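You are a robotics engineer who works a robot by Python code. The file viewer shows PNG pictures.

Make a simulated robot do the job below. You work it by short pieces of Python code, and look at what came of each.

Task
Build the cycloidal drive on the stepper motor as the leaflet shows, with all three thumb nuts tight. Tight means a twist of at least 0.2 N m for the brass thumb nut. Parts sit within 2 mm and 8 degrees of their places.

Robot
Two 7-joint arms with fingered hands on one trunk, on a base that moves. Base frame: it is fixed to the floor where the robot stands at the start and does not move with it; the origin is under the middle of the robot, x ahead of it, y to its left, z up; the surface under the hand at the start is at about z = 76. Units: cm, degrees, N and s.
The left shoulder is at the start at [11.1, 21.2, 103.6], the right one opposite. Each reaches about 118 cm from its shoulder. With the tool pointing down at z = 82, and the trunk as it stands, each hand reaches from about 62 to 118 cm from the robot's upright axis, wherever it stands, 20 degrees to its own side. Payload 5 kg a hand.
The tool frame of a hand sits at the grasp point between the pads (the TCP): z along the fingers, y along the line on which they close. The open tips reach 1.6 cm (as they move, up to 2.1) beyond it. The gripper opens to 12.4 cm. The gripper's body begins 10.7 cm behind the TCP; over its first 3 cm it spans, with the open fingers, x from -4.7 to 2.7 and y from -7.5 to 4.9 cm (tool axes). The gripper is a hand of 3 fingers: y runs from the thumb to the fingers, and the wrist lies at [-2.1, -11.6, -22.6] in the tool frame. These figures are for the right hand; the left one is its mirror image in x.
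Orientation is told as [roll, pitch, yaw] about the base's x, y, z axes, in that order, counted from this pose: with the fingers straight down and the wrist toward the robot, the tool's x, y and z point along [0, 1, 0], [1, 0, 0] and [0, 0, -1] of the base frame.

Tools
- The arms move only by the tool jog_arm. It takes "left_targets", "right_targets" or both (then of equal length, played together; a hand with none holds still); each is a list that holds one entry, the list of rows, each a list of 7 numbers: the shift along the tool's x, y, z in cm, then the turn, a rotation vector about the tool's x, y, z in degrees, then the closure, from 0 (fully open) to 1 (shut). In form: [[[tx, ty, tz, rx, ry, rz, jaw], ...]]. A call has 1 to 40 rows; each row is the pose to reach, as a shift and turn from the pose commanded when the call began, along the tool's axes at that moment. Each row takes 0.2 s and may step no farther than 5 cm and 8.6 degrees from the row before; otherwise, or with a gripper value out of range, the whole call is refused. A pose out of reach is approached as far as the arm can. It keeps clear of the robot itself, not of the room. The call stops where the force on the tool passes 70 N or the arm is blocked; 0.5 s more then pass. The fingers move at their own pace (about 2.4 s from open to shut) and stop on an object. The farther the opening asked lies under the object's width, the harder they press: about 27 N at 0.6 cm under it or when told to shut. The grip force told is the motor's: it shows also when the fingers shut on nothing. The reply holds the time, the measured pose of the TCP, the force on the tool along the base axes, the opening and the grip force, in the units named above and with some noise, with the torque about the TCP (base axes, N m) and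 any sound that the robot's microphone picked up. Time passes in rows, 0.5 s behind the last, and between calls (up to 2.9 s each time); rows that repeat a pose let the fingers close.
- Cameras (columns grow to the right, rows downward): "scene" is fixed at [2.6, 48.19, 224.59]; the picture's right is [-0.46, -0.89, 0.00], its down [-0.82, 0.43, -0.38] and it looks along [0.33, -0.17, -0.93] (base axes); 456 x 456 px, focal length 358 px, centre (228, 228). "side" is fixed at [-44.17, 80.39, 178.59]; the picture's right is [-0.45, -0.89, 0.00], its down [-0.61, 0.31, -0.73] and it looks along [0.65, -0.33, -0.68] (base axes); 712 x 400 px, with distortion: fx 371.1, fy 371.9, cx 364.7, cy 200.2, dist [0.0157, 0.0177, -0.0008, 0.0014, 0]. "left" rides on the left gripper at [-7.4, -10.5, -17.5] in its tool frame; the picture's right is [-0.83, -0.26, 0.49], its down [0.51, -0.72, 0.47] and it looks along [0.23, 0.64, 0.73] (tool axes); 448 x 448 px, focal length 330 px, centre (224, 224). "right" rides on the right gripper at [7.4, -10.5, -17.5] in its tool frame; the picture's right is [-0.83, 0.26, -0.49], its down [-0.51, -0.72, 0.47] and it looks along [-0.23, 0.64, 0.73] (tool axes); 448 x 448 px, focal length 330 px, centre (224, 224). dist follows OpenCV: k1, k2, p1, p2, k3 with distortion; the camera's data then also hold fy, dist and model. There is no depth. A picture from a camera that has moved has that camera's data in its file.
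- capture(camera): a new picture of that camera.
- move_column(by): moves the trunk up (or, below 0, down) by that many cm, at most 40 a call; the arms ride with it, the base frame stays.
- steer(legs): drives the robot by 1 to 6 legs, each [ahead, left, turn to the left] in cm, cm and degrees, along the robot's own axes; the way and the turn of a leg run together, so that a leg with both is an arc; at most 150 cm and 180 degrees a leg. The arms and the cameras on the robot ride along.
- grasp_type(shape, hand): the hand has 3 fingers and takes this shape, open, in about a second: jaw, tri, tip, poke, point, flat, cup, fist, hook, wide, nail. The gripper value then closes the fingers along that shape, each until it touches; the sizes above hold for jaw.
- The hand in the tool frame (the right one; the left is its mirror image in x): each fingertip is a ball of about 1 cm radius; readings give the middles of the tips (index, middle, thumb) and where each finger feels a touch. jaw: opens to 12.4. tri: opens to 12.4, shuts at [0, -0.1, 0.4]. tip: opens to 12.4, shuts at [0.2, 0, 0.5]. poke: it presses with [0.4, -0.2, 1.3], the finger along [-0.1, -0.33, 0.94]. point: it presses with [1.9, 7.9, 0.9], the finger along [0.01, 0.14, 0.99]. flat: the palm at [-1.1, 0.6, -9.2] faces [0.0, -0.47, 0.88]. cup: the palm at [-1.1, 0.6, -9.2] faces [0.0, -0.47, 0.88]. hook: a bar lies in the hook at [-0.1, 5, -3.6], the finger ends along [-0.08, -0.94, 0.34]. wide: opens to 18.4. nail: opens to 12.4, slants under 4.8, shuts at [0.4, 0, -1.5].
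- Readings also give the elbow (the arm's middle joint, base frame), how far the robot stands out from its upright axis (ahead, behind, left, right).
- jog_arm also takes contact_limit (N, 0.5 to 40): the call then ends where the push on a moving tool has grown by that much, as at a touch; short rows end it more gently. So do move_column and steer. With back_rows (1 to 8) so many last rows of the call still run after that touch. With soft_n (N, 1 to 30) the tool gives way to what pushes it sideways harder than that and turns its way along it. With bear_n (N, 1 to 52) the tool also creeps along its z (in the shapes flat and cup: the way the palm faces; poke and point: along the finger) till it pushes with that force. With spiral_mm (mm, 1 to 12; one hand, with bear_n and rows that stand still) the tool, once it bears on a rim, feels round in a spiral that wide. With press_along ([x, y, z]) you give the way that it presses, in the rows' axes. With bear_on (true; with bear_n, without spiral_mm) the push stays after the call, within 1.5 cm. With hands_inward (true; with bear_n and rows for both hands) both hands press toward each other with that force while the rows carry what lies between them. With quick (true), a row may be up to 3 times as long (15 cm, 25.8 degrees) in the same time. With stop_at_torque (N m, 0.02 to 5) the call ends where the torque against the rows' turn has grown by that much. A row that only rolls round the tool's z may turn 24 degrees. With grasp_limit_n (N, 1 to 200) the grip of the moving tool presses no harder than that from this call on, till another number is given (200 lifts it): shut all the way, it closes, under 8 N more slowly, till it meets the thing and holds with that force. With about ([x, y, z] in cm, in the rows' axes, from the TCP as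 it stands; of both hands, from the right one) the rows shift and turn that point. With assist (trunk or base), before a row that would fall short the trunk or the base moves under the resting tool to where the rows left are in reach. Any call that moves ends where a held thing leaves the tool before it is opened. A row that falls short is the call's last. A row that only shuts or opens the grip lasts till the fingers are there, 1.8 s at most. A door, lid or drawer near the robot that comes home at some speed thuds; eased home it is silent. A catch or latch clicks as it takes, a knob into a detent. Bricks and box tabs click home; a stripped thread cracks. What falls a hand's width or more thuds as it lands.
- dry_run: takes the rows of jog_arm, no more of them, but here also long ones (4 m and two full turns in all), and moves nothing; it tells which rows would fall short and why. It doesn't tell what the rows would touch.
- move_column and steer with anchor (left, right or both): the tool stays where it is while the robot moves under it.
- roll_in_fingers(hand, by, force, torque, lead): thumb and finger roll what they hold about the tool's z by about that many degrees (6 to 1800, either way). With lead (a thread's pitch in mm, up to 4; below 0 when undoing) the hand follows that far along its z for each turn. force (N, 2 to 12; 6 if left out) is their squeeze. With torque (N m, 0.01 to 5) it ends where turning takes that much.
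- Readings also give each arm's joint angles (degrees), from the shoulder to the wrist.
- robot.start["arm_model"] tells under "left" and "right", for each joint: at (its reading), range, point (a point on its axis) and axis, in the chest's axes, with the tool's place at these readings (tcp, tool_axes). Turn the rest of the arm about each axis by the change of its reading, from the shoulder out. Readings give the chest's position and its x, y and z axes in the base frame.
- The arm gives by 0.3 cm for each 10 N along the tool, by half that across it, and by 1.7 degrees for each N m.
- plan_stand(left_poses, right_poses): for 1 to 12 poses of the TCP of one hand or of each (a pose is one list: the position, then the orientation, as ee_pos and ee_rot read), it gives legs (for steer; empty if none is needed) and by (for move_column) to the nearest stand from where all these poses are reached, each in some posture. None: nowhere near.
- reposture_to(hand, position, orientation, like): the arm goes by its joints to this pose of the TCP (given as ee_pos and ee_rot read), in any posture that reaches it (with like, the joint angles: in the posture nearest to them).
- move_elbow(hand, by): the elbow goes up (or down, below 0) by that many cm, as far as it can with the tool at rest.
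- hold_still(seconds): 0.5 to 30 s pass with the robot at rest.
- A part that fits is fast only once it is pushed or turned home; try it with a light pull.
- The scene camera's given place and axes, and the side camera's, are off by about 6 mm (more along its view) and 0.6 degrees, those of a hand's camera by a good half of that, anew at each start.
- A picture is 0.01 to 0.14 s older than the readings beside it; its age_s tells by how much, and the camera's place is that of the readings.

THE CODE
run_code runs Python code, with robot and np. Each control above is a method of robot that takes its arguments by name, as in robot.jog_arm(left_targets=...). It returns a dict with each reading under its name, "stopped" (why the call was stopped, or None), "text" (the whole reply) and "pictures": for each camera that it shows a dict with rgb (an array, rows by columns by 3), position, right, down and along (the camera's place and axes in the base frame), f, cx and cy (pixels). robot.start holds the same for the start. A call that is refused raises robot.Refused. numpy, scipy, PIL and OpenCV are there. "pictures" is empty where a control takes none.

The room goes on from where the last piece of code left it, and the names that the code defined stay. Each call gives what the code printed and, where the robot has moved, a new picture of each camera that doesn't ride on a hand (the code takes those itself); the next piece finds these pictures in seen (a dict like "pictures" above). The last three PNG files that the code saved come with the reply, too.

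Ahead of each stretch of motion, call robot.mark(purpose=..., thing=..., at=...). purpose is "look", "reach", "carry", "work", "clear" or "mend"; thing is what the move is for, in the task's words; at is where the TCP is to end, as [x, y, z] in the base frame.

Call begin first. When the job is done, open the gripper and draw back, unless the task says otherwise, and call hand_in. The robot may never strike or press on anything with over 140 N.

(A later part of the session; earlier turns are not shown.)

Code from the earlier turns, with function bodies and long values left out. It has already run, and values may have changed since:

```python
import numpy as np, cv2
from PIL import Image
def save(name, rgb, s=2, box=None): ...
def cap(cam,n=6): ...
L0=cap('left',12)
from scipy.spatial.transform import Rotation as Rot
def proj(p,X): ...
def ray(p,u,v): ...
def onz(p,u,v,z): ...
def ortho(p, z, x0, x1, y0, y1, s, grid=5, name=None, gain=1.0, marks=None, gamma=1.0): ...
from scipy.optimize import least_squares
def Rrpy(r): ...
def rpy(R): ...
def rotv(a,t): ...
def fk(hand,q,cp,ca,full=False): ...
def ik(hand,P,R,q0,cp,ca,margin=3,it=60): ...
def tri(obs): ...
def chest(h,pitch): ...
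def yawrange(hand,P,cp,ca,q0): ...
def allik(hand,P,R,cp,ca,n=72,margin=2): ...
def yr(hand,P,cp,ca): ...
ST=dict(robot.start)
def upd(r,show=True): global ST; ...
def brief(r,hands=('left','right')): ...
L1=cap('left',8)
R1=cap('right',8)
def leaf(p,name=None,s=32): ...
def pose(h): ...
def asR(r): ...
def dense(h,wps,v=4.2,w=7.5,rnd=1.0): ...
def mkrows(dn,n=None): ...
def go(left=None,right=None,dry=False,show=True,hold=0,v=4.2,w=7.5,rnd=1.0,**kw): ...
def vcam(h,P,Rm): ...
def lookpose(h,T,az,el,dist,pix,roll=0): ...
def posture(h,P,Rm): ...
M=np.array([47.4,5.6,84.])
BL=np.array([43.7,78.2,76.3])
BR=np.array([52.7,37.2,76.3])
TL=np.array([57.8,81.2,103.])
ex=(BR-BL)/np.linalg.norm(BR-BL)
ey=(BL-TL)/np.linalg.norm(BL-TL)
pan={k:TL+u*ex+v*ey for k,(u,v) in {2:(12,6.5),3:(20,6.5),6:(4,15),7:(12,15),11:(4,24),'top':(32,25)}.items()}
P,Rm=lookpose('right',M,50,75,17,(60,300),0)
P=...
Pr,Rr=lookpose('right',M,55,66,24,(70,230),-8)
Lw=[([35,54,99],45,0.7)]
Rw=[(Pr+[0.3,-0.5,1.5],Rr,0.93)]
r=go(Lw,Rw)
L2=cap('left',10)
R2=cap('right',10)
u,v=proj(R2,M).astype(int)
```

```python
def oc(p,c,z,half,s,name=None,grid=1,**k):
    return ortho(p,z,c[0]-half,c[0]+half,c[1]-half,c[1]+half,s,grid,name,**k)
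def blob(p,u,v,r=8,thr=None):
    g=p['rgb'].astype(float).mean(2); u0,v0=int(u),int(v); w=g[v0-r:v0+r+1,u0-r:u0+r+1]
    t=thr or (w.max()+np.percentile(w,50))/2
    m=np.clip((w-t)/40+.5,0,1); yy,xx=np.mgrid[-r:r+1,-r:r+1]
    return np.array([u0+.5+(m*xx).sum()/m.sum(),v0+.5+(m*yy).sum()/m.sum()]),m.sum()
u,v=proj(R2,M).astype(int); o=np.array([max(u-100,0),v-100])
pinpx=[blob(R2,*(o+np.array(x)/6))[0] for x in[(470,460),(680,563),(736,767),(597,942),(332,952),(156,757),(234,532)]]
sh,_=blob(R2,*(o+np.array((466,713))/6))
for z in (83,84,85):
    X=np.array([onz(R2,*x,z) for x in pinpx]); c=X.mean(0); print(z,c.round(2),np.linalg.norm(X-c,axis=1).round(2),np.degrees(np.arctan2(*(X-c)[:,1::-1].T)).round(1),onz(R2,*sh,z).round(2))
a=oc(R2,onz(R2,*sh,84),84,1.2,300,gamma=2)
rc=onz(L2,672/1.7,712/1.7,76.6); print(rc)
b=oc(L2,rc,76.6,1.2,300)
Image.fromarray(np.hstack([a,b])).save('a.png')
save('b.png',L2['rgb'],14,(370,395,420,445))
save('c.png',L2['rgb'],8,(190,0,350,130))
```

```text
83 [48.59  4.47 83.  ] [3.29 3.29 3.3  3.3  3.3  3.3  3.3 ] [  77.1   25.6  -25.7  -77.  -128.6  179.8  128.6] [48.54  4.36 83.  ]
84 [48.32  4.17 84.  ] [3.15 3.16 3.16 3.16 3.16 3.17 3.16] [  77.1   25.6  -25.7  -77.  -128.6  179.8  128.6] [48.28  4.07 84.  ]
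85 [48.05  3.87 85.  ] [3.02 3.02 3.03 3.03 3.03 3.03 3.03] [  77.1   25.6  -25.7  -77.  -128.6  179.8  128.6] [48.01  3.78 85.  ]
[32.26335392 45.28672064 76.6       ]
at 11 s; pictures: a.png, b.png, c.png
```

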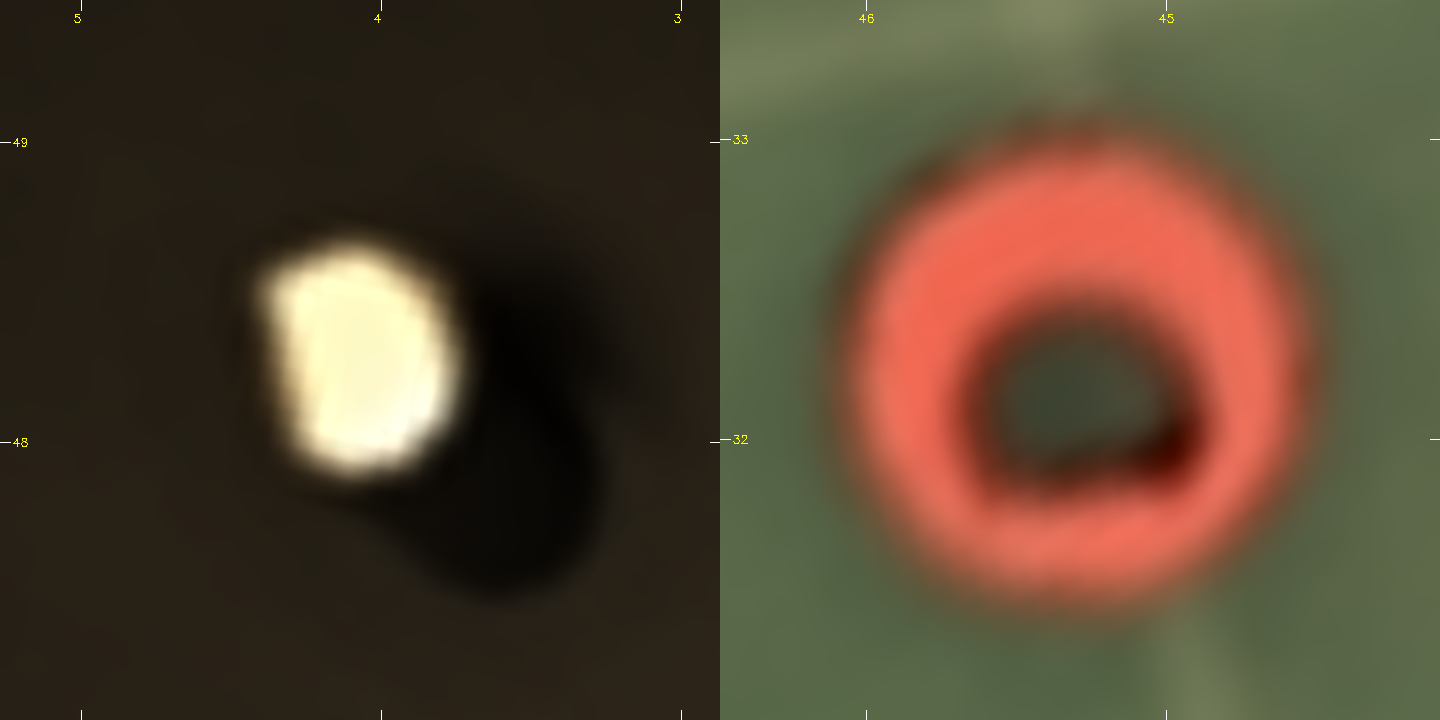

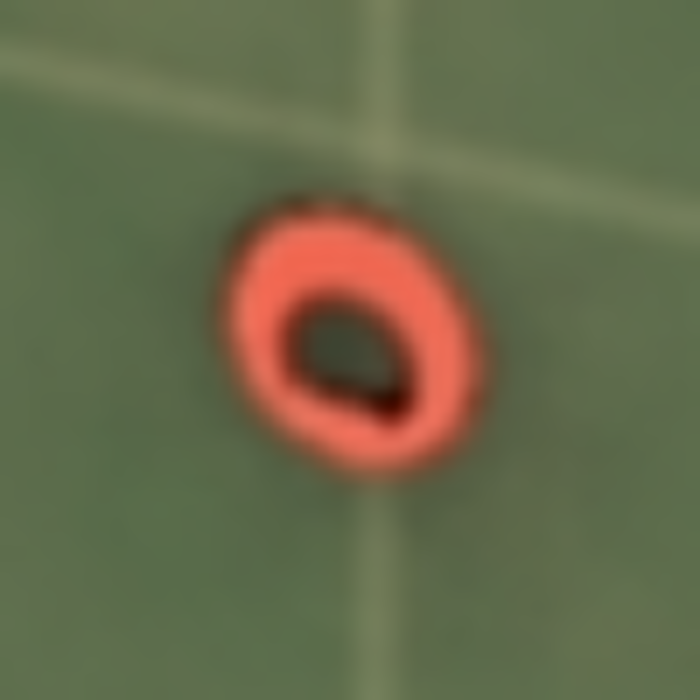

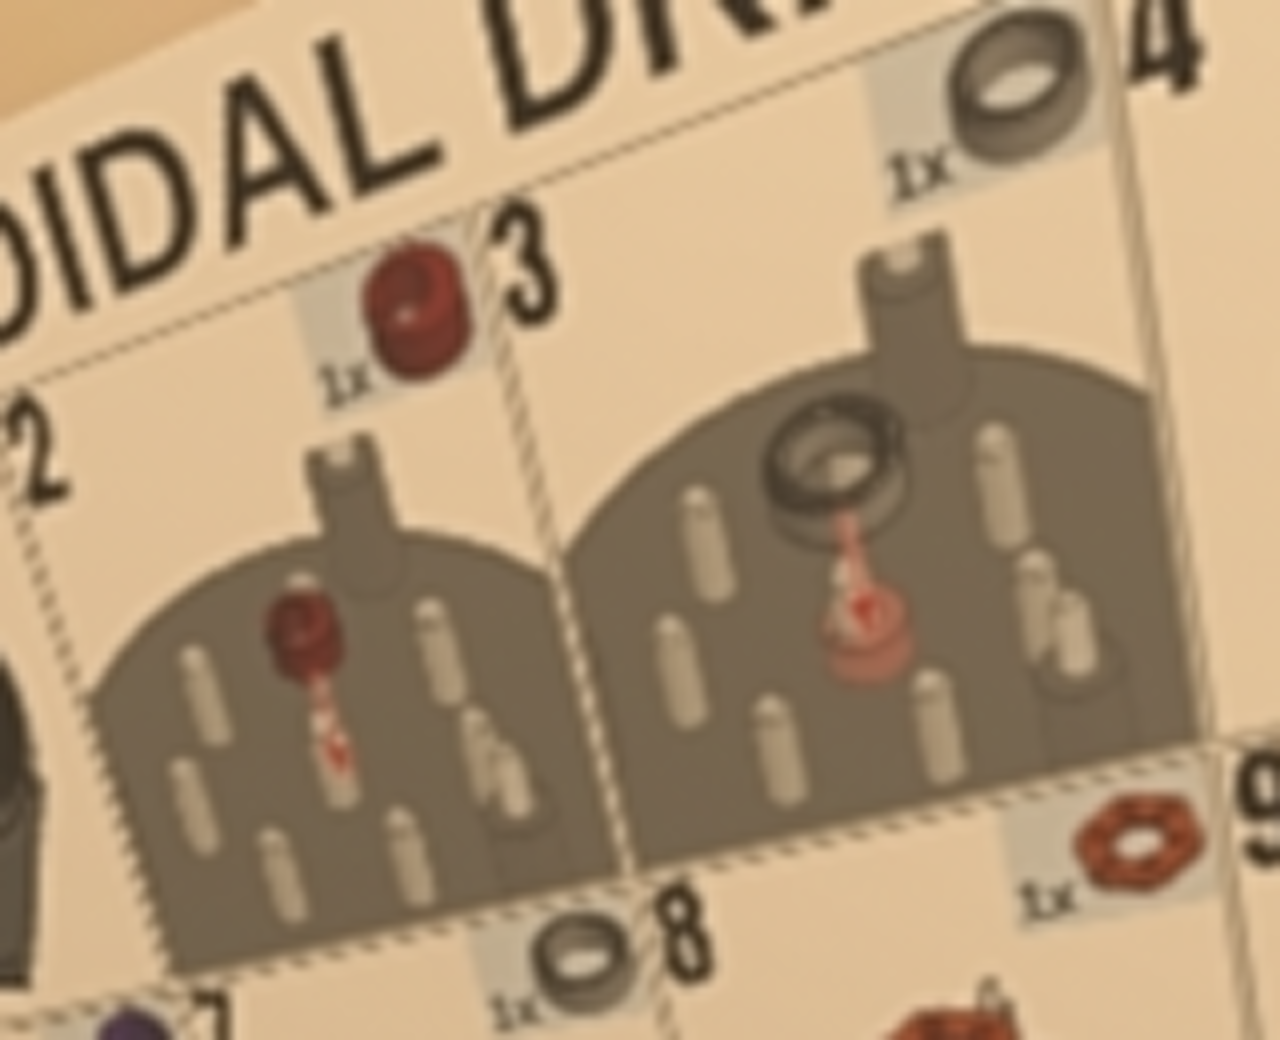

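```python
M=np.array([48.3,4.15,84.])
for az,roll in((60,-25),(60,-35),(65,-35)):
    P,Rm=lookpose('right',M,az,30,18,(75,95),roll); print(az,roll,P.round(1),rpy(Rm).round(0),'cam',vcam('right',P,Rm)['position'].round(1),'wrist',(P+Rm@[-2.1,-11.6,-22.6]).round(1),posture('right',P,Rm))
    box=np.array([[x,y,z] for x in(-3.7,3.1) for y,z in((-2.5,1.5),(2.5,1.5),(5,-4),(-6.5,-6),(-7,-16),(5,-16))]); B=P+box@Rm.T; print(' minz',B[:,2].min().round(1),'min dist',np.linalg.norm(B[:,:2]-M[:2],axis=1).min().round(1))
print(posture('left',[32.3,45.3,80],46),posture('left',[32.3,45.3,76],46),posture('left',[48.3,4.2,86],-41))
```

```text
60 -25 [58.7 -5.  81.7] [-17. -16.  54.] cam [40.5 -9.4 93. ] wrist [ 44.9 -16.3 100. ] [ 76.  48. -63. 108.  42. -39.   4.]
 minz 78.8 min dist 6.2
60 -35 [59.6 -4.2 83.8] [-26. -16.  62.] cam [40.5 -9.4 93. ] wrist [ 44.5 -15.3 101. ] [ 76.  47. -63. 109.  39. -38.  -2.]
 minz 80.5 min dist 4.2
65 -35 [60.3 -3.2 83.8] [-26. -16.  67.] cam [ 41.7 -10.   93. ] wrist [ 46.2 -15.6 101. ] [ 77.  46. -64. 106.  48. -35. -12.]
 minz 80.5 min dist 4.2
[  17.   51.   -4.  137.   14. -100.   76.] [ 15.  48.  -5. 134.   9. -96.  74.] [ 60.  22. -36. 116.  36. -88.   9.]
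at 11 s; pictures: none, as the robot has not moved
```

```python
def spheres(h,P,Rm,op=3.):
    a=op/2+1
    S_=np.array([[-2.1,-11.6,-22.6,5],[-2.1,-14.9,-27,6.8],[-1.5,-8,-18,3.8],[-1,-5,-14.5,3.8],[-1,-2,-11.5,3.8],[-1,1.3,-9,3.7],[-.5,max(4,a*.6+2.8),-5,2.4],[-.4,a+.6,-1,2.2],[1,-5,-10,2.6],[0,-max(4.5,a*.5+3.5),-5,2],[0,-a-.3,-.6,1.6],[7.4,-10.5,-17.5,2.3],[3,-11,-20,1.5]])
    if h=='left': S_[:,0]*=-1
    return np.array(P)+S_[:,:3]@asR(Rm).T,S_[:,3]
def gap(A,B): return (np.linalg.norm(A[0][:,None]-B[0][None],axis=2)-A[1][:,None]-B[1][None]).min()
LS=[spheres('left',[48.3,4.15,z],y,op) for z in(85,88,92) for y in(-65,-40,-15) for op in(3,8)]
LS=(np.vstack([s[0] for s in LS]),np.concatenate([s[1] for s in LS]))
def envgap(Sx):
    c,r=Sx; g=[(c[:,2]-r-76).min()]
    for (x,y,rad,top) in((48.3,4.15,6.6,86),(57.5,-14.5,4.8,80.5)):
        dh=np.maximum(np.hypot(c[:,0]-x,c[:,1]-y)-rad,0); dv=np.maximum(c[:,2]-top,0); g.append((np.hypot(dh,dv)-r).min())
    g.append((((c-[65,2.5,76])@np.array([-.85,-.18,.49]))-r).min())
    return min(g)
res=[]
for az in range(30,121,10):
  for el in(25,32,40):
    for dist in(17,19,21,23):
      for pix in((70,80),(110,60),(60,130)):
        for roll in range(-50,11,10):
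            P,Rm=lookpose('right',M,az,el,dist,pix,roll); Sx=spheres('right',P,Rm,1.5)
            res.append((az,el,dist,pix,roll,round(gap(Sx,LS),1),round(envgap(Sx),1)))
for dist in(17,19,21,23):
    rr=sorted([x for x in res if x[2]==dist and x[6]>1.5],key=lambda x:-x[5]); print(dist,rr[:4])
    print('   ',[x for x in rr if 50<=x[0]<=70][:4])
```

```text
17 [(100, 40, 17, (70, 80), -10, np.float64(1.8), np.float64(1.7)), (120, 25, 17, (70, 80), -20, np.float64(1.8), np.float64(1.9)), (80, 40, 17, (70, 80), -10, np.float64(1.7), np.float64(1.7)), (90, 40, 17, (70, 80), -10, np.float64(1.6), np.float64(1.7))]
    [(60, 32, 17, (60, 130), -10, np.float64(1.5), np.float64(1.7)), (50, 32, 17, (60, 130), -10, np.float64(1.3), np.float64(1.7)), (70, 32, 17, (60, 130), -10, np.float64(1.3), np.float64(1.7)), (50, 40, 17, (60, 130), -10, np.float64(1.1), np.float64(1.8))]
19 [(120, 32, 19, (70, 80), -10, np.float64(2.8), np.float64(1.6)), (90, 32, 19, (70, 80), -10, np.float64(2.6), np.float64(1.8)), (100, 32, 19, (70, 80), -10, np.float64(2.6), np.float64(1.8)), (110, 32, 19, (70, 80), -10, np.float64(2.5), np.float64(1.8))]
    [(70, 40, 19, (60, 130), 0, np.float64(2.4), np.float64(1.7)), (50, 25, 19, (60, 130), -10, np.float64(2.2), np.float64(1.6)), (70, 32, 19, (60, 130), -10, np.float64(1.9), np.float64(1.9)), (70, 40, 19, (60, 130), -10, np.float64(1.5), np.float64(2.2))]
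21 [(30, 32, 21, (70, 80), -10, np.float64(4.6), np.float64(1.8)), (30, 32, 21, (60, 130), 0, np.float64(4.4), np.float64(2.2)), (30, 25, 21, (60, 130), -10, np.float64(4.0), np.float64(1.7)), (30, 32, 21, (110, 60), -10, np.float64(3.9), np.float64(2.3))]
    [(50, 40, 21, (60, 130), -10, np.float64(2.3), np.float64(1.8)), (70, 25, 21, (60, 130), -20, np.float64(2.3), np.float64(2.2)), (70, 40, 21, (70, 80), -20, np.float64(2.1), np.float64(1.6)), (50, 40, 21, (70, 80), -20, np.float64(2.0), np.float64(1.7))]
23 [(30, 25, 23, (70, 80), -10, np.float64(5.9), np.float64(2.5)), (40, 32, 23, (70, 80), 0, np.float64(5.8), np.float64(1.8)), (30, 25, 23, (60, 130), 0, np.float64(5.6), np.float64(2.0)), (40, 32, 23, (60, 130), 10, np.float64(5.4), np.float64(1.9))]
    [(50, 40, 23, (110, 60), 10, np.float64(4.9), np.float64(1.7)), (50, 32, 23, (60, 130), -10, np.float64(3.8), np.float64(1.8)), (50, 32, 23, (70, 80), -20, np.float64(3.7), np.float64(1.6)), (50, 25, 23, (70, 80), -30, np.float64(3.2), np.float64(2.2))]
at 11 s; pictures: none, as the robot has not moved
```

```python
Po,Ro=lookpose('right',M,40,27,22,(70,85),-12); Sx=spheres('right',Po,Ro,1.5); print(Po.round(1),rpy(Ro).round(0),gap(Sx,LS),envgap(Sx),posture('right',Po,Ro))
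Pn,Rn=pose('right')
Rw=[([Po[0]+.3,Po[1]+1,88],Rot.from_matrix([Rn,Ro]).mean().as_matrix(),0.86),(Po,Ro,0.86)]
def tipsmid(h): 
    t=np.array(ST[h+'_fingertips']); return (t[0]+t[2])/2
Rl=asR(46); Lw=[(np.array([32.26,45.29,80.5])-Rl@[-0.35,-0.1,0],46,0.79)]
rows=mkrows(dense('right',Rw)); print([round(envgap(spheres('right',Pn+Rn@x[:3],Rn@Rot.from_rotvec(x[3:6],degrees=True).as_matrix(),1.5)),1) for x in rows])
go(Lw,Rw,dry=True)
```

```text
[ 50.3 -10.8  80.5] [ -5. -16.  23.] 4.638100470247274 0.31418899678761303 [ 69.  56. -63. 122.  19. -53.  50.]
[np.float64(3.4), np.float64(3.4), np.float64(4.1), np.float64(4.8), np.float64(2.1), np.float64(0.7), np.float64(0.3)]
rows 8 every row is in reach
left fingertips at the last pose, as now bent (base frame): [[34.2, 47.3, 82.1], [30.8, 46.2, 86.4], [30.2, 43.3, 82.3]]
right fingertips at the last pose, as now bent (base frame): [[51.3, -9.8, 80.3], [52.2, -11.8, 80.6], [49.4, -11.3, 79.8]]
at 11 s; pictures: scene, side
```

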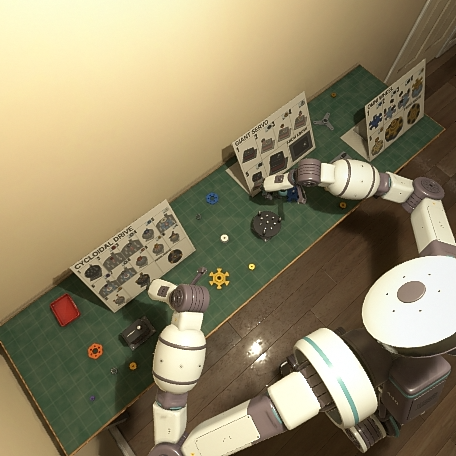

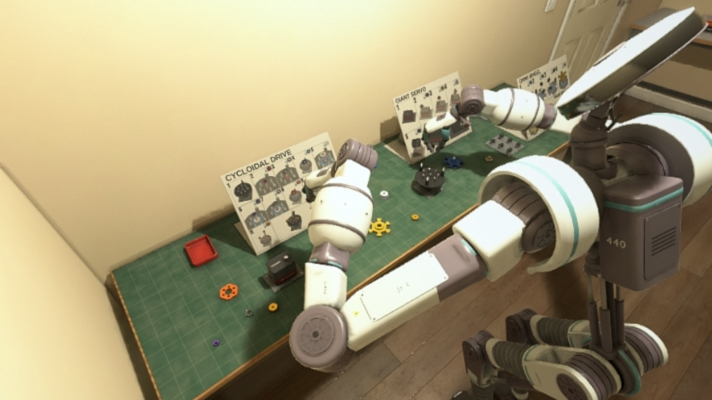

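```python
best=None
for az in(33,36,40):
  for el in(27,30):
    for roll in(-14,-17,-20,-23):
        P,Rm=lookpose('right',M,az,el,22,(70,85),roll); Sx=spheres('right',P,Rm,1.5); g,e=gap(Sx,LS),envgap(Sx)
        sc=min(g-1.5,e)
        if best is None or sc>best[0]: best=(sc,az,el,roll,g,e,P,Rm)
print(best[:7]); Po,Ro=best[6:]
Rw=[([Po[0]+.3,Po[1]+1,88],Rot.from_matrix([Rn,Ro]).mean().as_matrix(),0.86),(Po,Ro,0.86)]
rows=mkrows(dense('right',Rw)); gs=[round(envgap(spheres('right',Pn+Rn@x[:3],Rn@Rot.from_rotvec(x[3:6],degrees=True).as_matrix(),1.5)),1) for x in rows]; print(gs)
assert min(gs)>1.5
robot.mark(purpose='reach',thing='red eccentric',at=[32.3,45.3,80.5])
r=go(Lw,Rw); print(r['left_fingertips'])
L3=cap('left',10); R3=cap('right',10)
save('a.png',np.hstack([L3['rgb'],R3['rgb']]),1.7)
save('b.png',R3['rgb'],6,(0,0,200,200))
save('c.png',L3['rgb'],7,(160,220,310,370))
```

```text
(np.float64(2.34527287268231), 33, 27, -23, np.float64(3.923050482592638), np.float64(2.34527287268231), array([ 50.03560162, -11.1749605 ,  82.77877441]))
[np.float64(3.4), np.float64(3.4), np.float64(4.0), np.float64(5.0), np.float64(4.9), np.float64(3.4), np.float64(2.6), np.float64(2.3)]
t 13.4 stopped: None
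  left [32.11, 45.53, 80.67] [0.0, -0.3, 45.6] F [0.7, -0.4, 0.3] T [0.01, -0.02, 0.0] w 2.52 g 0.2 q [18.1, 60.3, -9.0, 137.2, 18.2, -97.0, 84.8] el [-11.16, 67.45, 98.37]
  right [50.09, -11.51, 82.75] [-15.0, -17.8, 24.0] F [-0.6, 0.3, 0.2] T [-0.01, -0.04, 0.02] w 1.71 g 0.1 q [65.5, 54.0, -60.4, 125.8, 9.2, -62.1, 47.0] el [9.4, -53.18, 99.54]
  | left joints allow a turn about the tool's z of: [270.0, -20.0]
  | right joints allow a turn about the tool's z of: [140.0, -260.0]
[[-0.53, 2.3, -1.42], [1.31, -0.39, -5.71], [-0.35, -2.47, -1.64]]
at 13 s; pictures: scene, side, a.png, b.png, c.png
```

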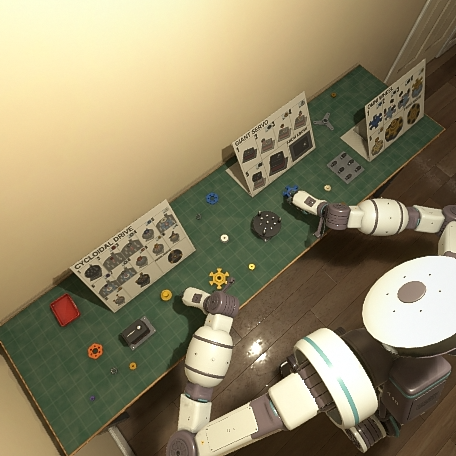

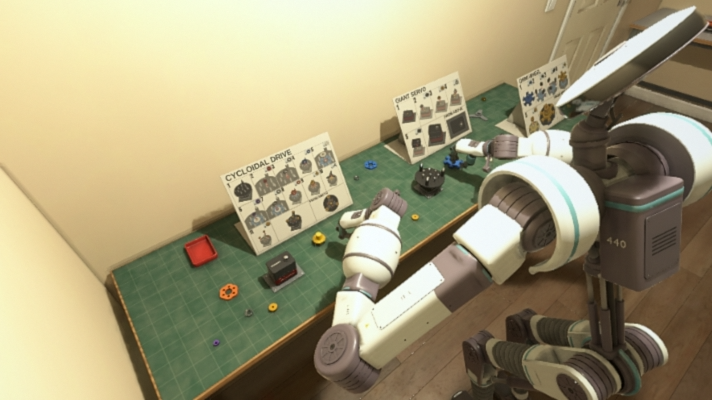

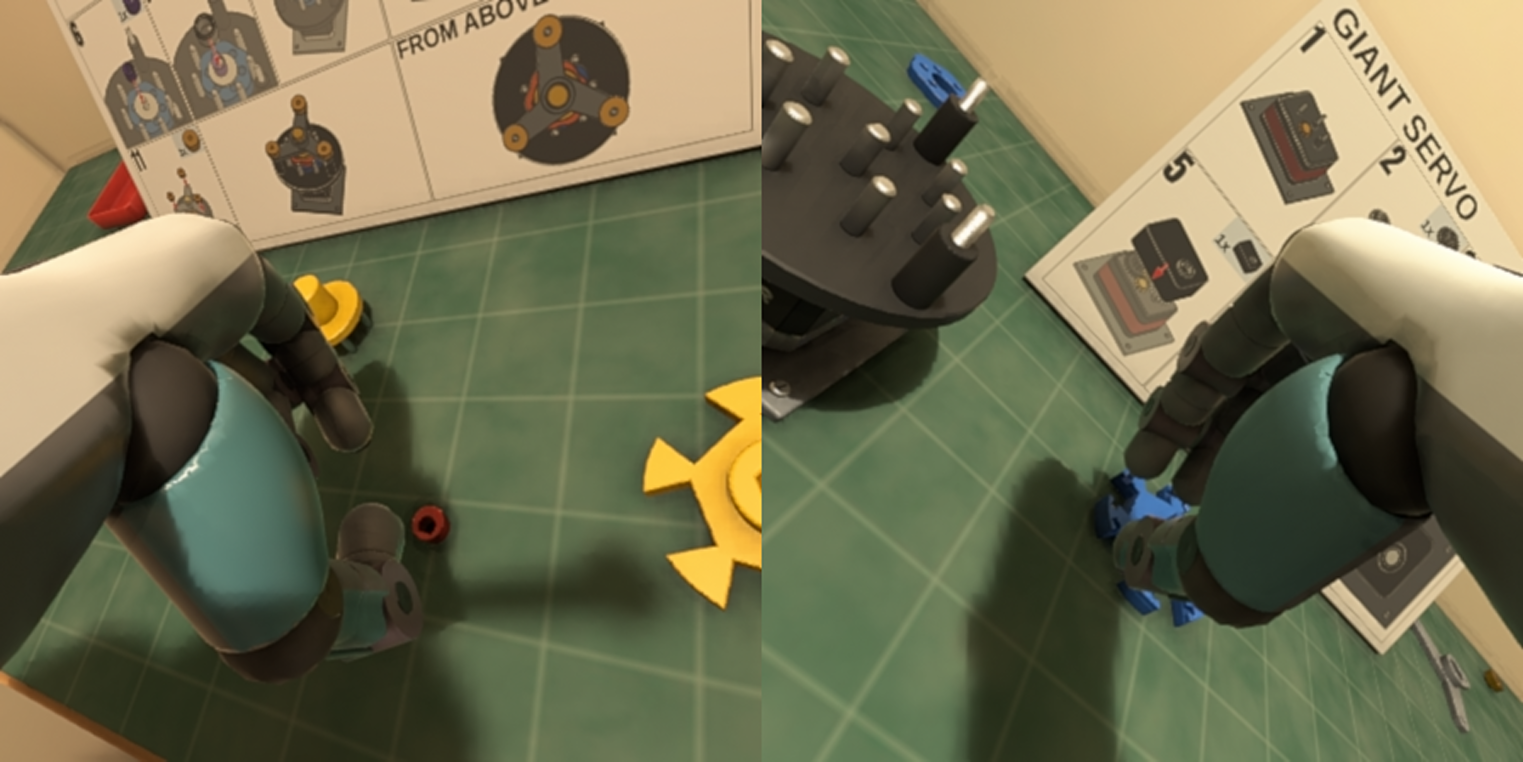

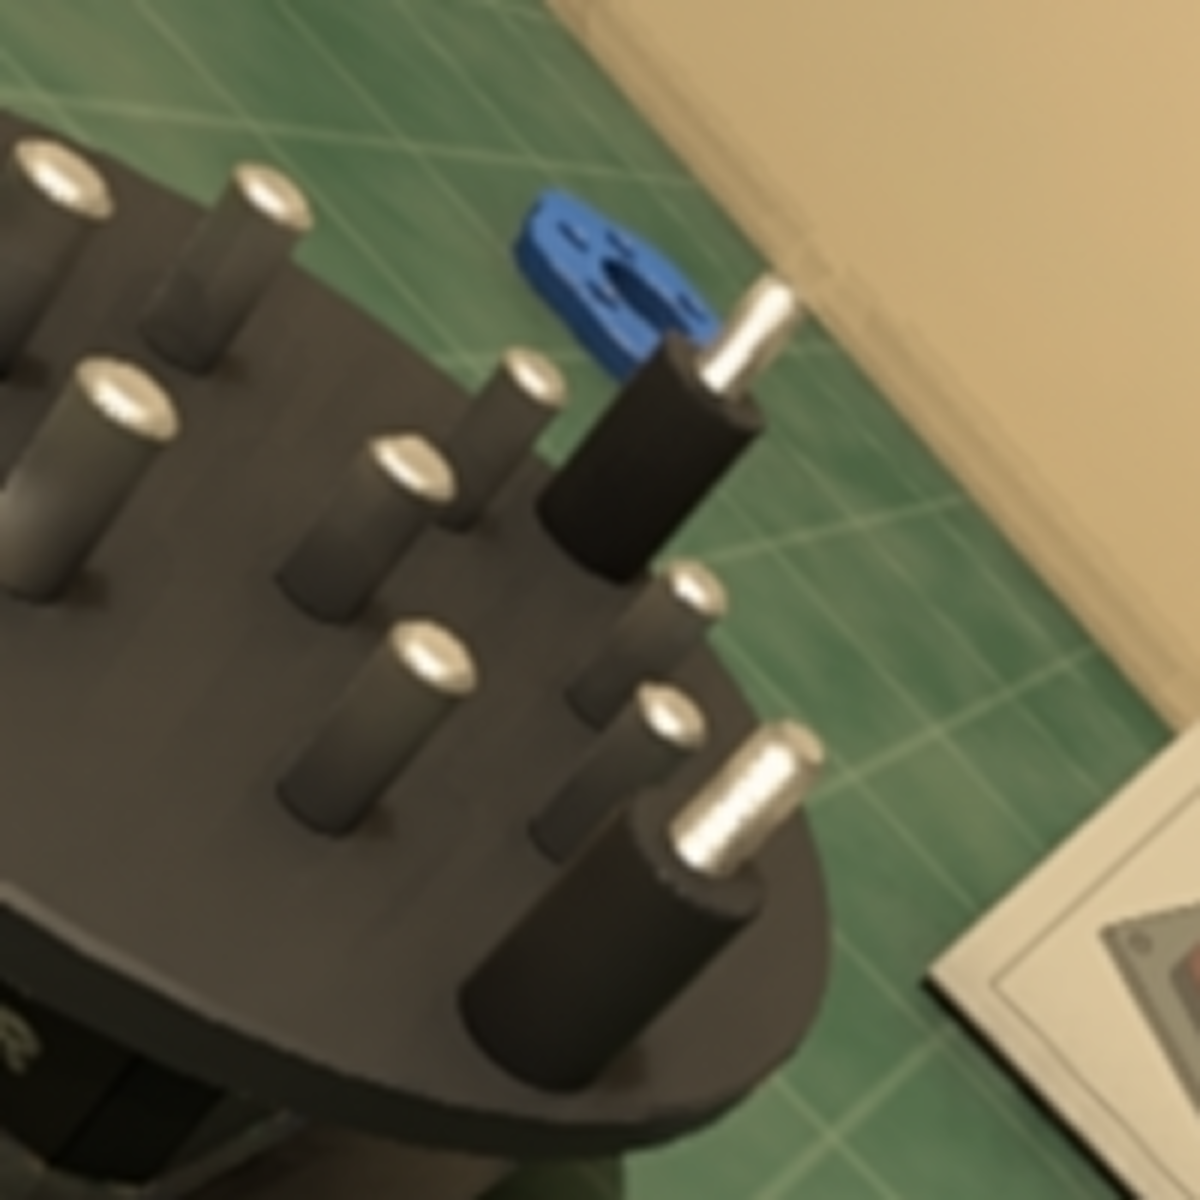

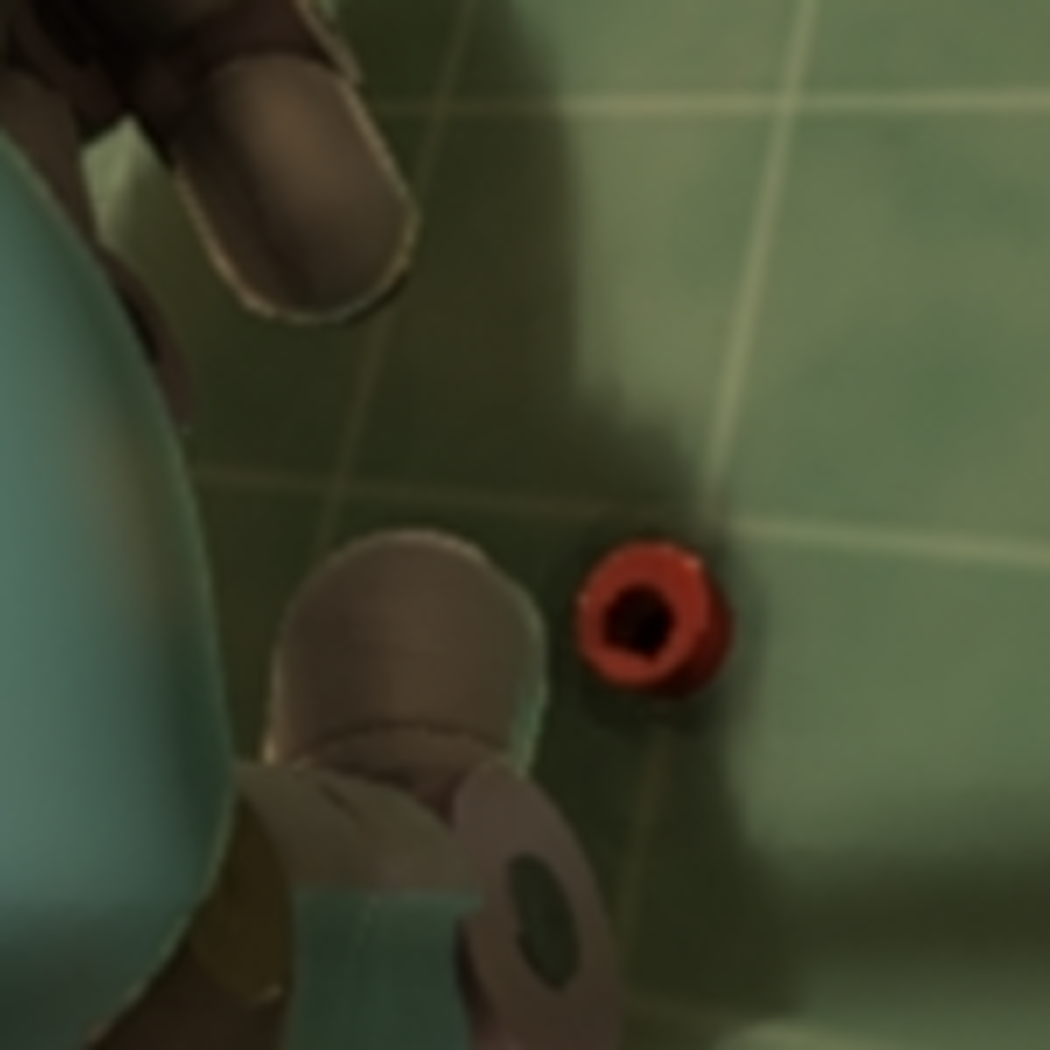

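```python
ps=[robot.capture(camera='left')['pictures']['left'] for i in range(6)]
print(np.array([p['position'] for p in ps]),np.array([p['along'] for p in ps]))
for h,p in(('left',L3),('right',R3)):
    P,Rm=pose(h); A=np.array([p['right'],p['down'],p['along']])@Rm; print(h,(Rm.T@(p['position']-P)).round(2),A.round(3))
px3={0:(533,378),1:(695,590),2:(671,715),3:(433,655),4:(126,398),5:(63,178),6:(272,196)}
# order of pinpx: 77,25.6,-25.7,-77,-128.6,180,128.6
X=np.array([onz(R3,*(np.array(v)/6),84) for v in px3.values()]); c=X.mean(0); print(c,np.linalg.norm(X-c,axis=1).round(2),np.degrees(np.arctan2(*(X-c)[:,1::-1].T)).round(1))
for k,j in zip(range(7),[1,2,3,4,5,6,0]):
    T=tri([(R3,*(np.array(px3[k])/6)),(R2,*pinpx[j])]); print(T.round(2),(proj(R3,T)-np.array(px3[k])/6).round(1),(proj(R2,T)-pinpx[j]).round(1))
print('shaft',tri([(R3,412/6,468/6),(R2,*sh)]))
T=tri([(L3,160+644/7,220+614/7),(L2,370+350/14,395+338/14)]); print('red top',T,proj(L3,T)-[160+644/7,220+614/7])
a=ortho(L3,76,22,52,25,65,20,5); b=ortho(L2,76,22,52,25,65,20,5)
Image.fromarray(np.hstack([a,b])).save('a.png')
save('b.png',L3['rgb'],8,(270,0,390,110))
```

```text
[[29.83 32.88 97.98]
 [29.83 32.88 97.98]
 [29.83 32.88 97.98]
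 [29.83 32.88 97.98]
 [29.83 32.88 97.98]
 [29.83 32.88 97.98]] [[ 0.2857  0.624  -0.7273]
 [ 0.2857  0.624  -0.7273]
 [ 0.2857  0.624  -0.7273]
 [ 0.2857  0.624  -0.7273]
 [ 0.2857  0.624  -0.7273]
 [ 0.2857  0.624  -0.7273]]
left [ -7.22 -10.54 -17.37] [[-0.83  -0.261  0.494]
 [ 0.508 -0.721  0.472]
 [ 0.232  0.642  0.731]]
right [  7.39 -10.54 -17.5 ] [[-0.83   0.264 -0.491]
 [-0.507 -0.722  0.471]
 [-0.23   0.64   0.733]]
[48.52694509  4.24090238 84.        ] [3.08 3.15 3.16 3.09 3.15 3.18 3.14] [  25.7  -26.9  -76.1 -128.   179.4  128.3   77.6]
[51.14  5.49 84.08] [-0.2 -0.2] [0.2 0.2]
[51.14  2.75 84.1 ] [-0.4 -0.3] [0.3 0.3]
[48.99  1.05 84.17] [-0.2 -0.2] [0.1 0.2]
[46.32  1.65 84.2 ] [-0.3 -0.2] [0.2 0.2]
[45.14  4.11 84.17] [-0.5 -0.4] [0.3 0.3]
[46.33  6.56 84.14] [-0.4 -0.4] [0.3 0.3]
[49.    7.18 84.11] [-0.3 -0.3] [0.2 0.2]
shaft [48.30128602  4.06700804 83.94438978]
red top [32.23463005 45.29275551 76.69039519] [-0.0723718   0.10716009]
at 13 s; pictures: a.png, b.png
```

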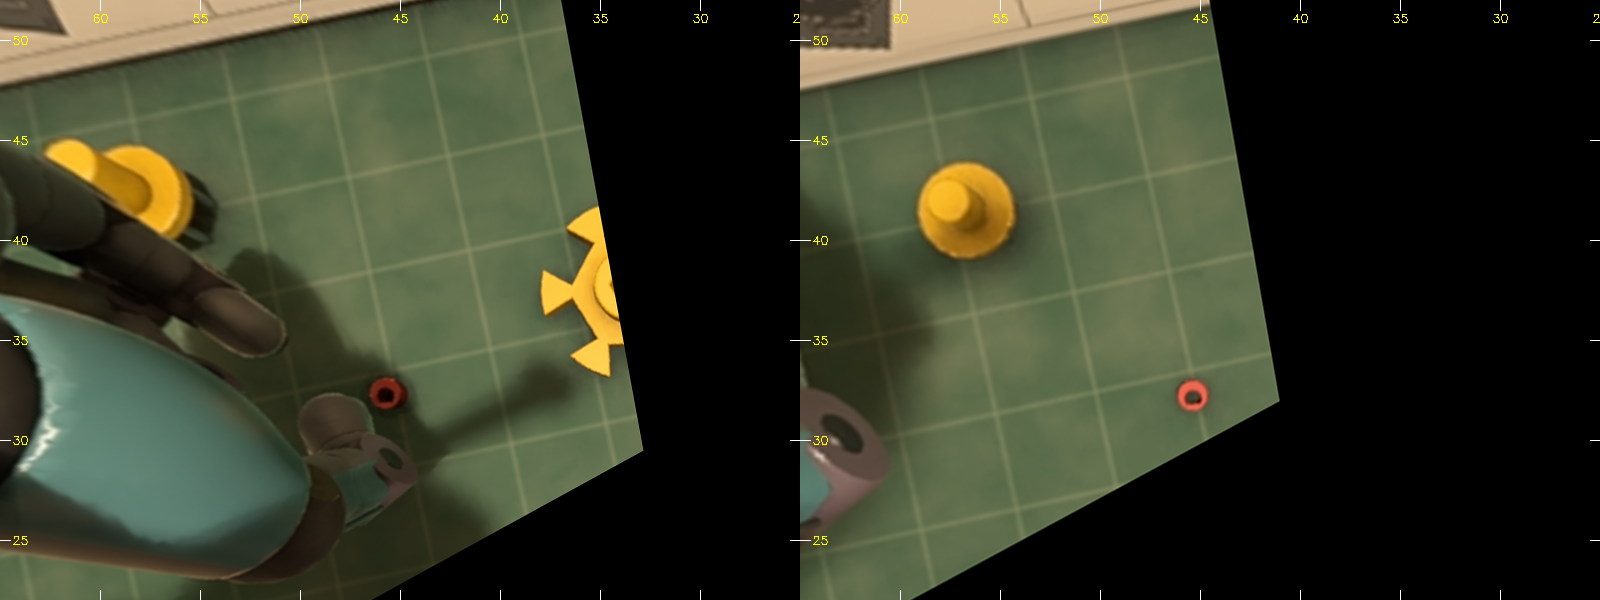

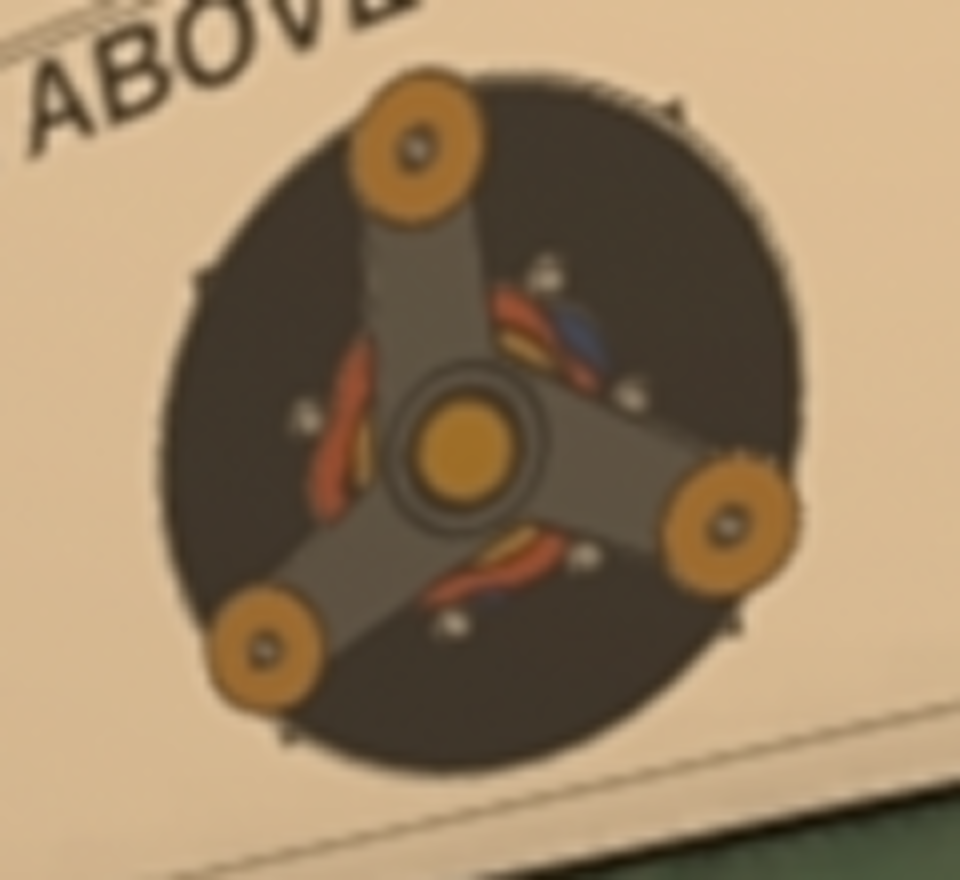

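```python
An=np.array([[-0.830,-0.261,0.492],[0.507,-0.721,0.472],[0.232,0.641,0.731]]); u_,s_,vt=np.linalg.svd(An); An=u_@vt
CAMT={'left':(np.array([-7.4,-10.5,-17.5]),An),'right':(np.array([7.4,-10.5,-17.5]),np.diag([-1,1,1])@An@np.diag([-1,1,1]))}
def tcp_of(h,p):
    c,A=CAMT[h]; B=np.array([p.get('right0',p['right']),p.get('down0',p['down']),p.get('along0',p['along'])]); u_,s_,vt=np.linalg.svd(B); B=u_@vt
    Rm=B.T@A; return np.array(p.get('position0',p['position']))-Rm@c,Rm
def pose(h): return tcp_of(h,robot.capture(camera=h)['pictures'][h])
for h in('left','right'): P,Rm=pose(h); print(h,P.round(2),rpy(Rm).round(2))
from scipy.ndimage import gaussian_filter, binary_erosion, map_coordinates
def ridges(p):
    im=p['rgb'].astype(float); r,g,b=[gaussian_filter(im[...,k],1.0) for k in range(3)]
    m=binary_erosion((g>r*0.97)&(g>b*1.18)&(g>35)&(g<175)&(r>g*0.55),iterations=4)
    I=np.log(im[...,0]+im[...,1]+20); s=1.3
    xx=gaussian_filter(I,s,order=(0,2));yy=gaussian_filter(I,s,order=(2,0));xy=gaussian_filter(I,s,order=(1,1));gx=gaussian_filter(I,s,order=(0,1));gy=gaussian_filter(I,s,order=(1,0))
    l=(xx+yy)/2-np.sqrt(((xx-yy)/2)**2+xy**2); th=0.5*np.arctan2(2*xy,xx-yy)+np.pi/2; nx,ny=np.cos(th),np.sin(th)
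    t=-(gx*nx+gy*ny)/np.minimum(l,-1e-9); ok=m&(l<-0.012)&(abs(t)<0.6)
    v,u=np.nonzero(ok); return np.c_[u+.5+(t*nx)[ok],v+.5+(t*ny)[ok]]
CAL={'left':np.zeros(6),'right':np.zeros(6)}
def fix(h,p,d=None):
    d=CAL[h] if d is None else d; q=dict(p)
    for k in('position','right','down','along'): q[k+'0']=np.array(p.get(k+'0',p[k]),float)
    B=np.array([q['right0'],q['down0'],q['along0']]); u_,s_,vt=np.linalg.svd(B); B=u_@vt
    Rm=B.T@CAMT[h][1]
    q['position']=q['position0']+Rm@d[:3]; B=Rot.from_rotvec(d[3:],degrees=True).as_matrix().T@B
    q['right'],q['down'],q['along']=B; return q
def backp(p,uv,z):
    d=np.array(p['along'])+((uv[:,:1]-p['cx'])/p['f'])*np.array(p['right'])+((uv[:,1:]-p['cy'])/p['f'])*np.array(p['down'])
    t=(z-p['position'][2])/d[:,2]; return p['position']+d*t[:,None],t
VIEWS=[('left',L0),('left',L1),('left',L2),('left',L3),('right',R1),('right',R2),('right',R3)]
VIEWS=[(h,p,ridges(p)) for h,p in VIEWS]; print([len(v[2]) for v in VIEWS])
for h,p,uv in VIEWS:
    X,t=backp(p,uv,76); best=[]
    for a in np.arange(10,14,.1):
        c,s=np.cos(np.radians(a)),np.sin(np.radians(a)); U=(X[:,0]-45)*c+(X[:,1]-20)*s; V=-(X[:,0]-45)*s+(X[:,1]-20)*c
        zu,zv=np.exp(2j*np.pi*U/5).mean(),np.exp(2j*np.pi*V/5).mean(); best.append((abs(zu)+abs(zv),a,np.angle(zu)*5/2/np.pi,np.angle(zv)*5/2/np.pi))
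    print(h,np.round(max(best),2))
```

```text
left [31.95 45.64 80.55] [ 0.07 -0.33 45.57]
right [ 50.03 -11.52  82.68] [-14.94 -17.63  24.06]
[1480, 3121, 2715, 3152, 2912, 4340, 3737]
left [ 1.   12.4  -0.57  2.19]
left [ 0.94 12.3  -0.73  2.27]
left [ 0.92 12.6  -0.62  2.28]
left [ 0.87 12.5  -0.77  2.32]
right [ 0.86 12.8  -0.82  1.51]
right [ 0.9  12.9  -0.43  1.65]
right [ 0.81 13.4  -1.02  1.54]
at 13 s; pictures: none, as the robot has not moved
```

```python
def gridres(p,uv,g):
    X,t=backp(p,uv,g[4]); c,s=np.cos(np.radians(g[0])),np.sin(np.radians(g[0]))
    U=(X[:,0]-45)*c+(X[:,1]-20)*s-g[1]; V=-(X[:,0]-45)*s+(X[:,1]-20)*c-g[2]
    du=(U+g[3]/2)%g[3]-g[3]/2; dv=(V+g[3]/2)%g[3]-g[3]/2
    dist=np.linalg.norm(X-p['position'],axis=1)
    return np.where(abs(du)<abs(dv),du,dv)*330/dist*np.sqrt(np.clip((p['position'][2]-g[4])/dist,0,1))*(t>0)*(dist<70)
def ba(VIEWS,x0,sv=0.03,sr=0.05):
    n=len(VIEWS)
    def f(x):
        g=x[:5]; out=[]
        for i,(h,p,uv) in enumerate(VIEWS):
            d=x[5:11] if h=='left' else x[11:17]
            out.append(0.3*gridres(fix(h,p,d+x[17+6*i:23+6*i]),uv[::3],g))
        pr=np.r_[(g[3]-5)/0.05,(g[4]-76)/0.3,x[5:8]/.25,x[8:11]/.3,x[11:14]/.25,x[14:17]/.3,x[17:]/np.tile([sv]*3+[sr]*3,n)]
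        r=np.concatenate(out); r=np.sign(r)*np.sqrt(0.15**2*np.log1p((r/.15)**2))*2
        return np.r_[r,pr]
    s=least_squares(f,np.r_[x0,np.zeros(6*n)],x_scale=0.1,max_nfev=40); return s
x0=np.r_[12.6,-0.7,1.95,5,76,np.zeros(12)]; x0[5]=-0.3; x0[11]=0.3
s=ba(VIEWS,x0); x=s.x; print(s.cost,x[:5].round(3),x[5:11].round(3),x[11:17].round(3)); print(x[17:].reshape(-1,6).round(2))
print('sd',np.sqrt(np.diag(np.linalg.inv(s.jac.T@s.jac)))[:17].round(3))
for i,(h,p,uv) in enumerate(VIEWS):
    r=gridres(fix(h,p,(x[5:11] if h=='left' else x[11:17])),uv,x[:5]); print(h,np.median(abs(r)).round(2))
```

```text
204.32984287401882 [12.716 -0.658  1.967  5.017 75.933] [-0.125 -0.269 -0.15  -0.043 -0.045 -0.32 ] [ 0.236 -0.247  0.094  0.238  0.114  0.34 ]
[[ 0.02  0.01 -0.   -0.   -0.05  0.02]
 [ 0.01 -0.   -0.   -0.01 -0.01  0.01]
 [ 0.01 -0.   -0.   -0.01 -0.01 -0.01]
 [-0.03 -0.01  0.    0.03  0.07 -0.03]
 [ 0.   -0.    0.   -0.   -0.    0.  ]
 [ 0.01 -0.01  0.04 -0.03 -0.05 -0.06]
 [-0.    0.01 -0.04  0.04  0.06  0.07]]
sd [0.106 0.061 0.07  0.009 0.116 0.085 0.085 0.117 0.094 0.074 0.092 0.095
 0.087 0.118 0.085 0.083 0.071]
left 0.27
left 0.0
left 0.29
left 0.74
right 0.0
right 0.58
right 0.69
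at 13 s; pictures: none, as the robot has not moved
```

```python
CAL['left']=x[5:11].copy(); CAL['right']=x[11:17].copy(); GRID=x[:5].copy()
def zoom(p,c,half,s,curves=(),gamma=1.,gain=1.):
    c=np.array(c,float); uv=proj(p,c) if len(c)==3 else c
    x0,y0=uv-half; n=int(2*half*s); g=(np.arange(n)+.5)/s
    U,V=np.meshgrid(x0+g-.5,y0+g-.5); im=cv2.remap(p['rgb'],U.astype(np.float32),V.astype(np.float32),cv2.INTER_CUBIC)
    im=np.clip(255*(im/255.*gain)**gamma,0,255).astype(np.uint8)
    for cv in curves:
        col=(0,255,255)
        if isinstance(cv,tuple): cv,col=cv
        cv=np.array(cv,float)
        if cv.ndim==1:
            q=(proj(p,cv)-[x0,y0])*s-.5; cv2.drawMarker(im,tuple(int(round(t)) for t in q),col,cv2.MARKER_CROSS,9,1)
        else:
            q=(proj(p,cv)-[x0,y0])*s-.5; cv2.polylines(im,[np.int32(q*16)],False,col,1,cv2.LINE_AA,4)
    return im
def circ(c,r,n=(0,0,1)):
    n=np.array(n,float); n/=np.linalg.norm(n); a=np.cross(n,[0,1,0]); a/=np.linalg.norm(a); b=np.cross(n,a); t=np.linspace(0,2*np.pi,61)[:,None]
    return np.array(c)+r*(a*np.cos(t)+b*np.sin(t))
def ball(p,c,r): return circ(c,r,np.array(c)-p['position'])
def put(name,*ims): 
    H=max(i.shape[0] for i in ims); Image.fromarray(np.hstack([np.pad(i,((0,H-i.shape[0]),(0,4),(0,0))) for i in ims])).save(name)
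def tipcurves(h,p,q,tips=None,r=1.0):
    P,Rm=tcp_of(h,q); return [ball(p,P+Rm@np.array(t),r) for t in (tips or ST[h+'_fingertips'])]
l3,r3=fix('left',L3),fix('right',R3)
put('a.png',zoom(l3,(215,290),70,5.5,tipcurves('left',l3,L3),gamma=.6),zoom(r3,(235,290),70,5.5,tipcurves('right',r3,R3),gamma=.6))
l2=fix('left',L2); r2=fix('right',R2)
print(tri([(l3,160+644/7,220+614/7),(l2,370+350/14,395+338/14)]),'shaft',tri([(r3,412/6,468/6),(r2,*sh)]))
```

```text
[32.17797817 44.97422579 76.84884144] shaft [48.0257508   4.18180652 83.90310944]
at 13 s; pictures: a.png
```

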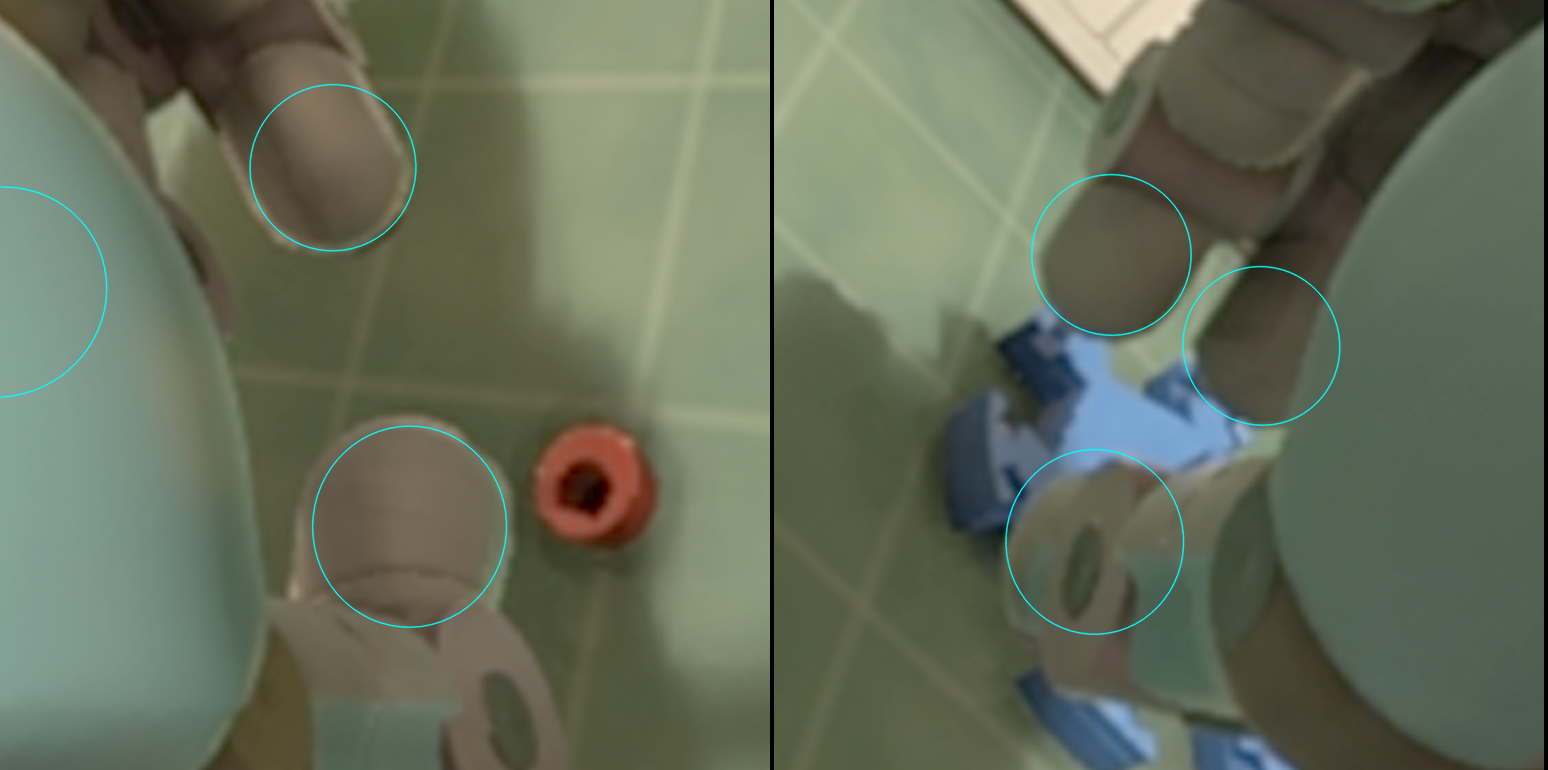

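```python
_cap=cap
def cap(cam,n=6):
    p=_cap(cam,n); return fix(cam,p) if cam in CAL else p
red=np.array([32.18,44.97,76.85])
Rl=asR(46); P=np.r_[red[:2],76.4]-Rl@[-0.46,-0.08,0]
robot.mark(purpose='reach',thing='red eccentric',at=P.round(1).tolist())
r=go([(P+[0,0,2],46,None,2.),(P,46,None,1.2)],rnd=.7)
l=cap('left'); Pn,Rn=tcp_of('left',l); print(P.round(2),Pn.round(2),rpy(Rn).round(2),r['left_fingertips'])
mid=Pn+Rn@[-0.46,-0.08,0]
put('a.png',zoom(l,(215,290),60,7,tipcurves('left',l,l)+[circ(red,.77),(np.r_[mid[:2],76.85],(255,255,0))],gamma=.6))
```

```text
t 14.6 stopped: None
  left [32.05, 45.19, 76.55] [-0.1, -0.2, 46.2] F [0.1, -0.4, -0.1] T [0.01, -0.02, -0.03] w 2.52 g 0.0 q [17.3, 58.4, -12.4, 134.4, 14.0, -94.2, 85.9] el [-12.08, 66.58, 96.91]
  | left joints allow a turn about the tool's z of: [80.0, -70.0]
[31.9  45.35 76.4 ] [31.9  45.19 76.43] [ 3.000e-02 -7.000e-02  4.602e+01] [[-0.53, 2.3, -1.42], [1.31, -0.39, -5.71], [-0.35, -2.47, -1.64]]
at 15 s; pictures: scene, side, a.png
```

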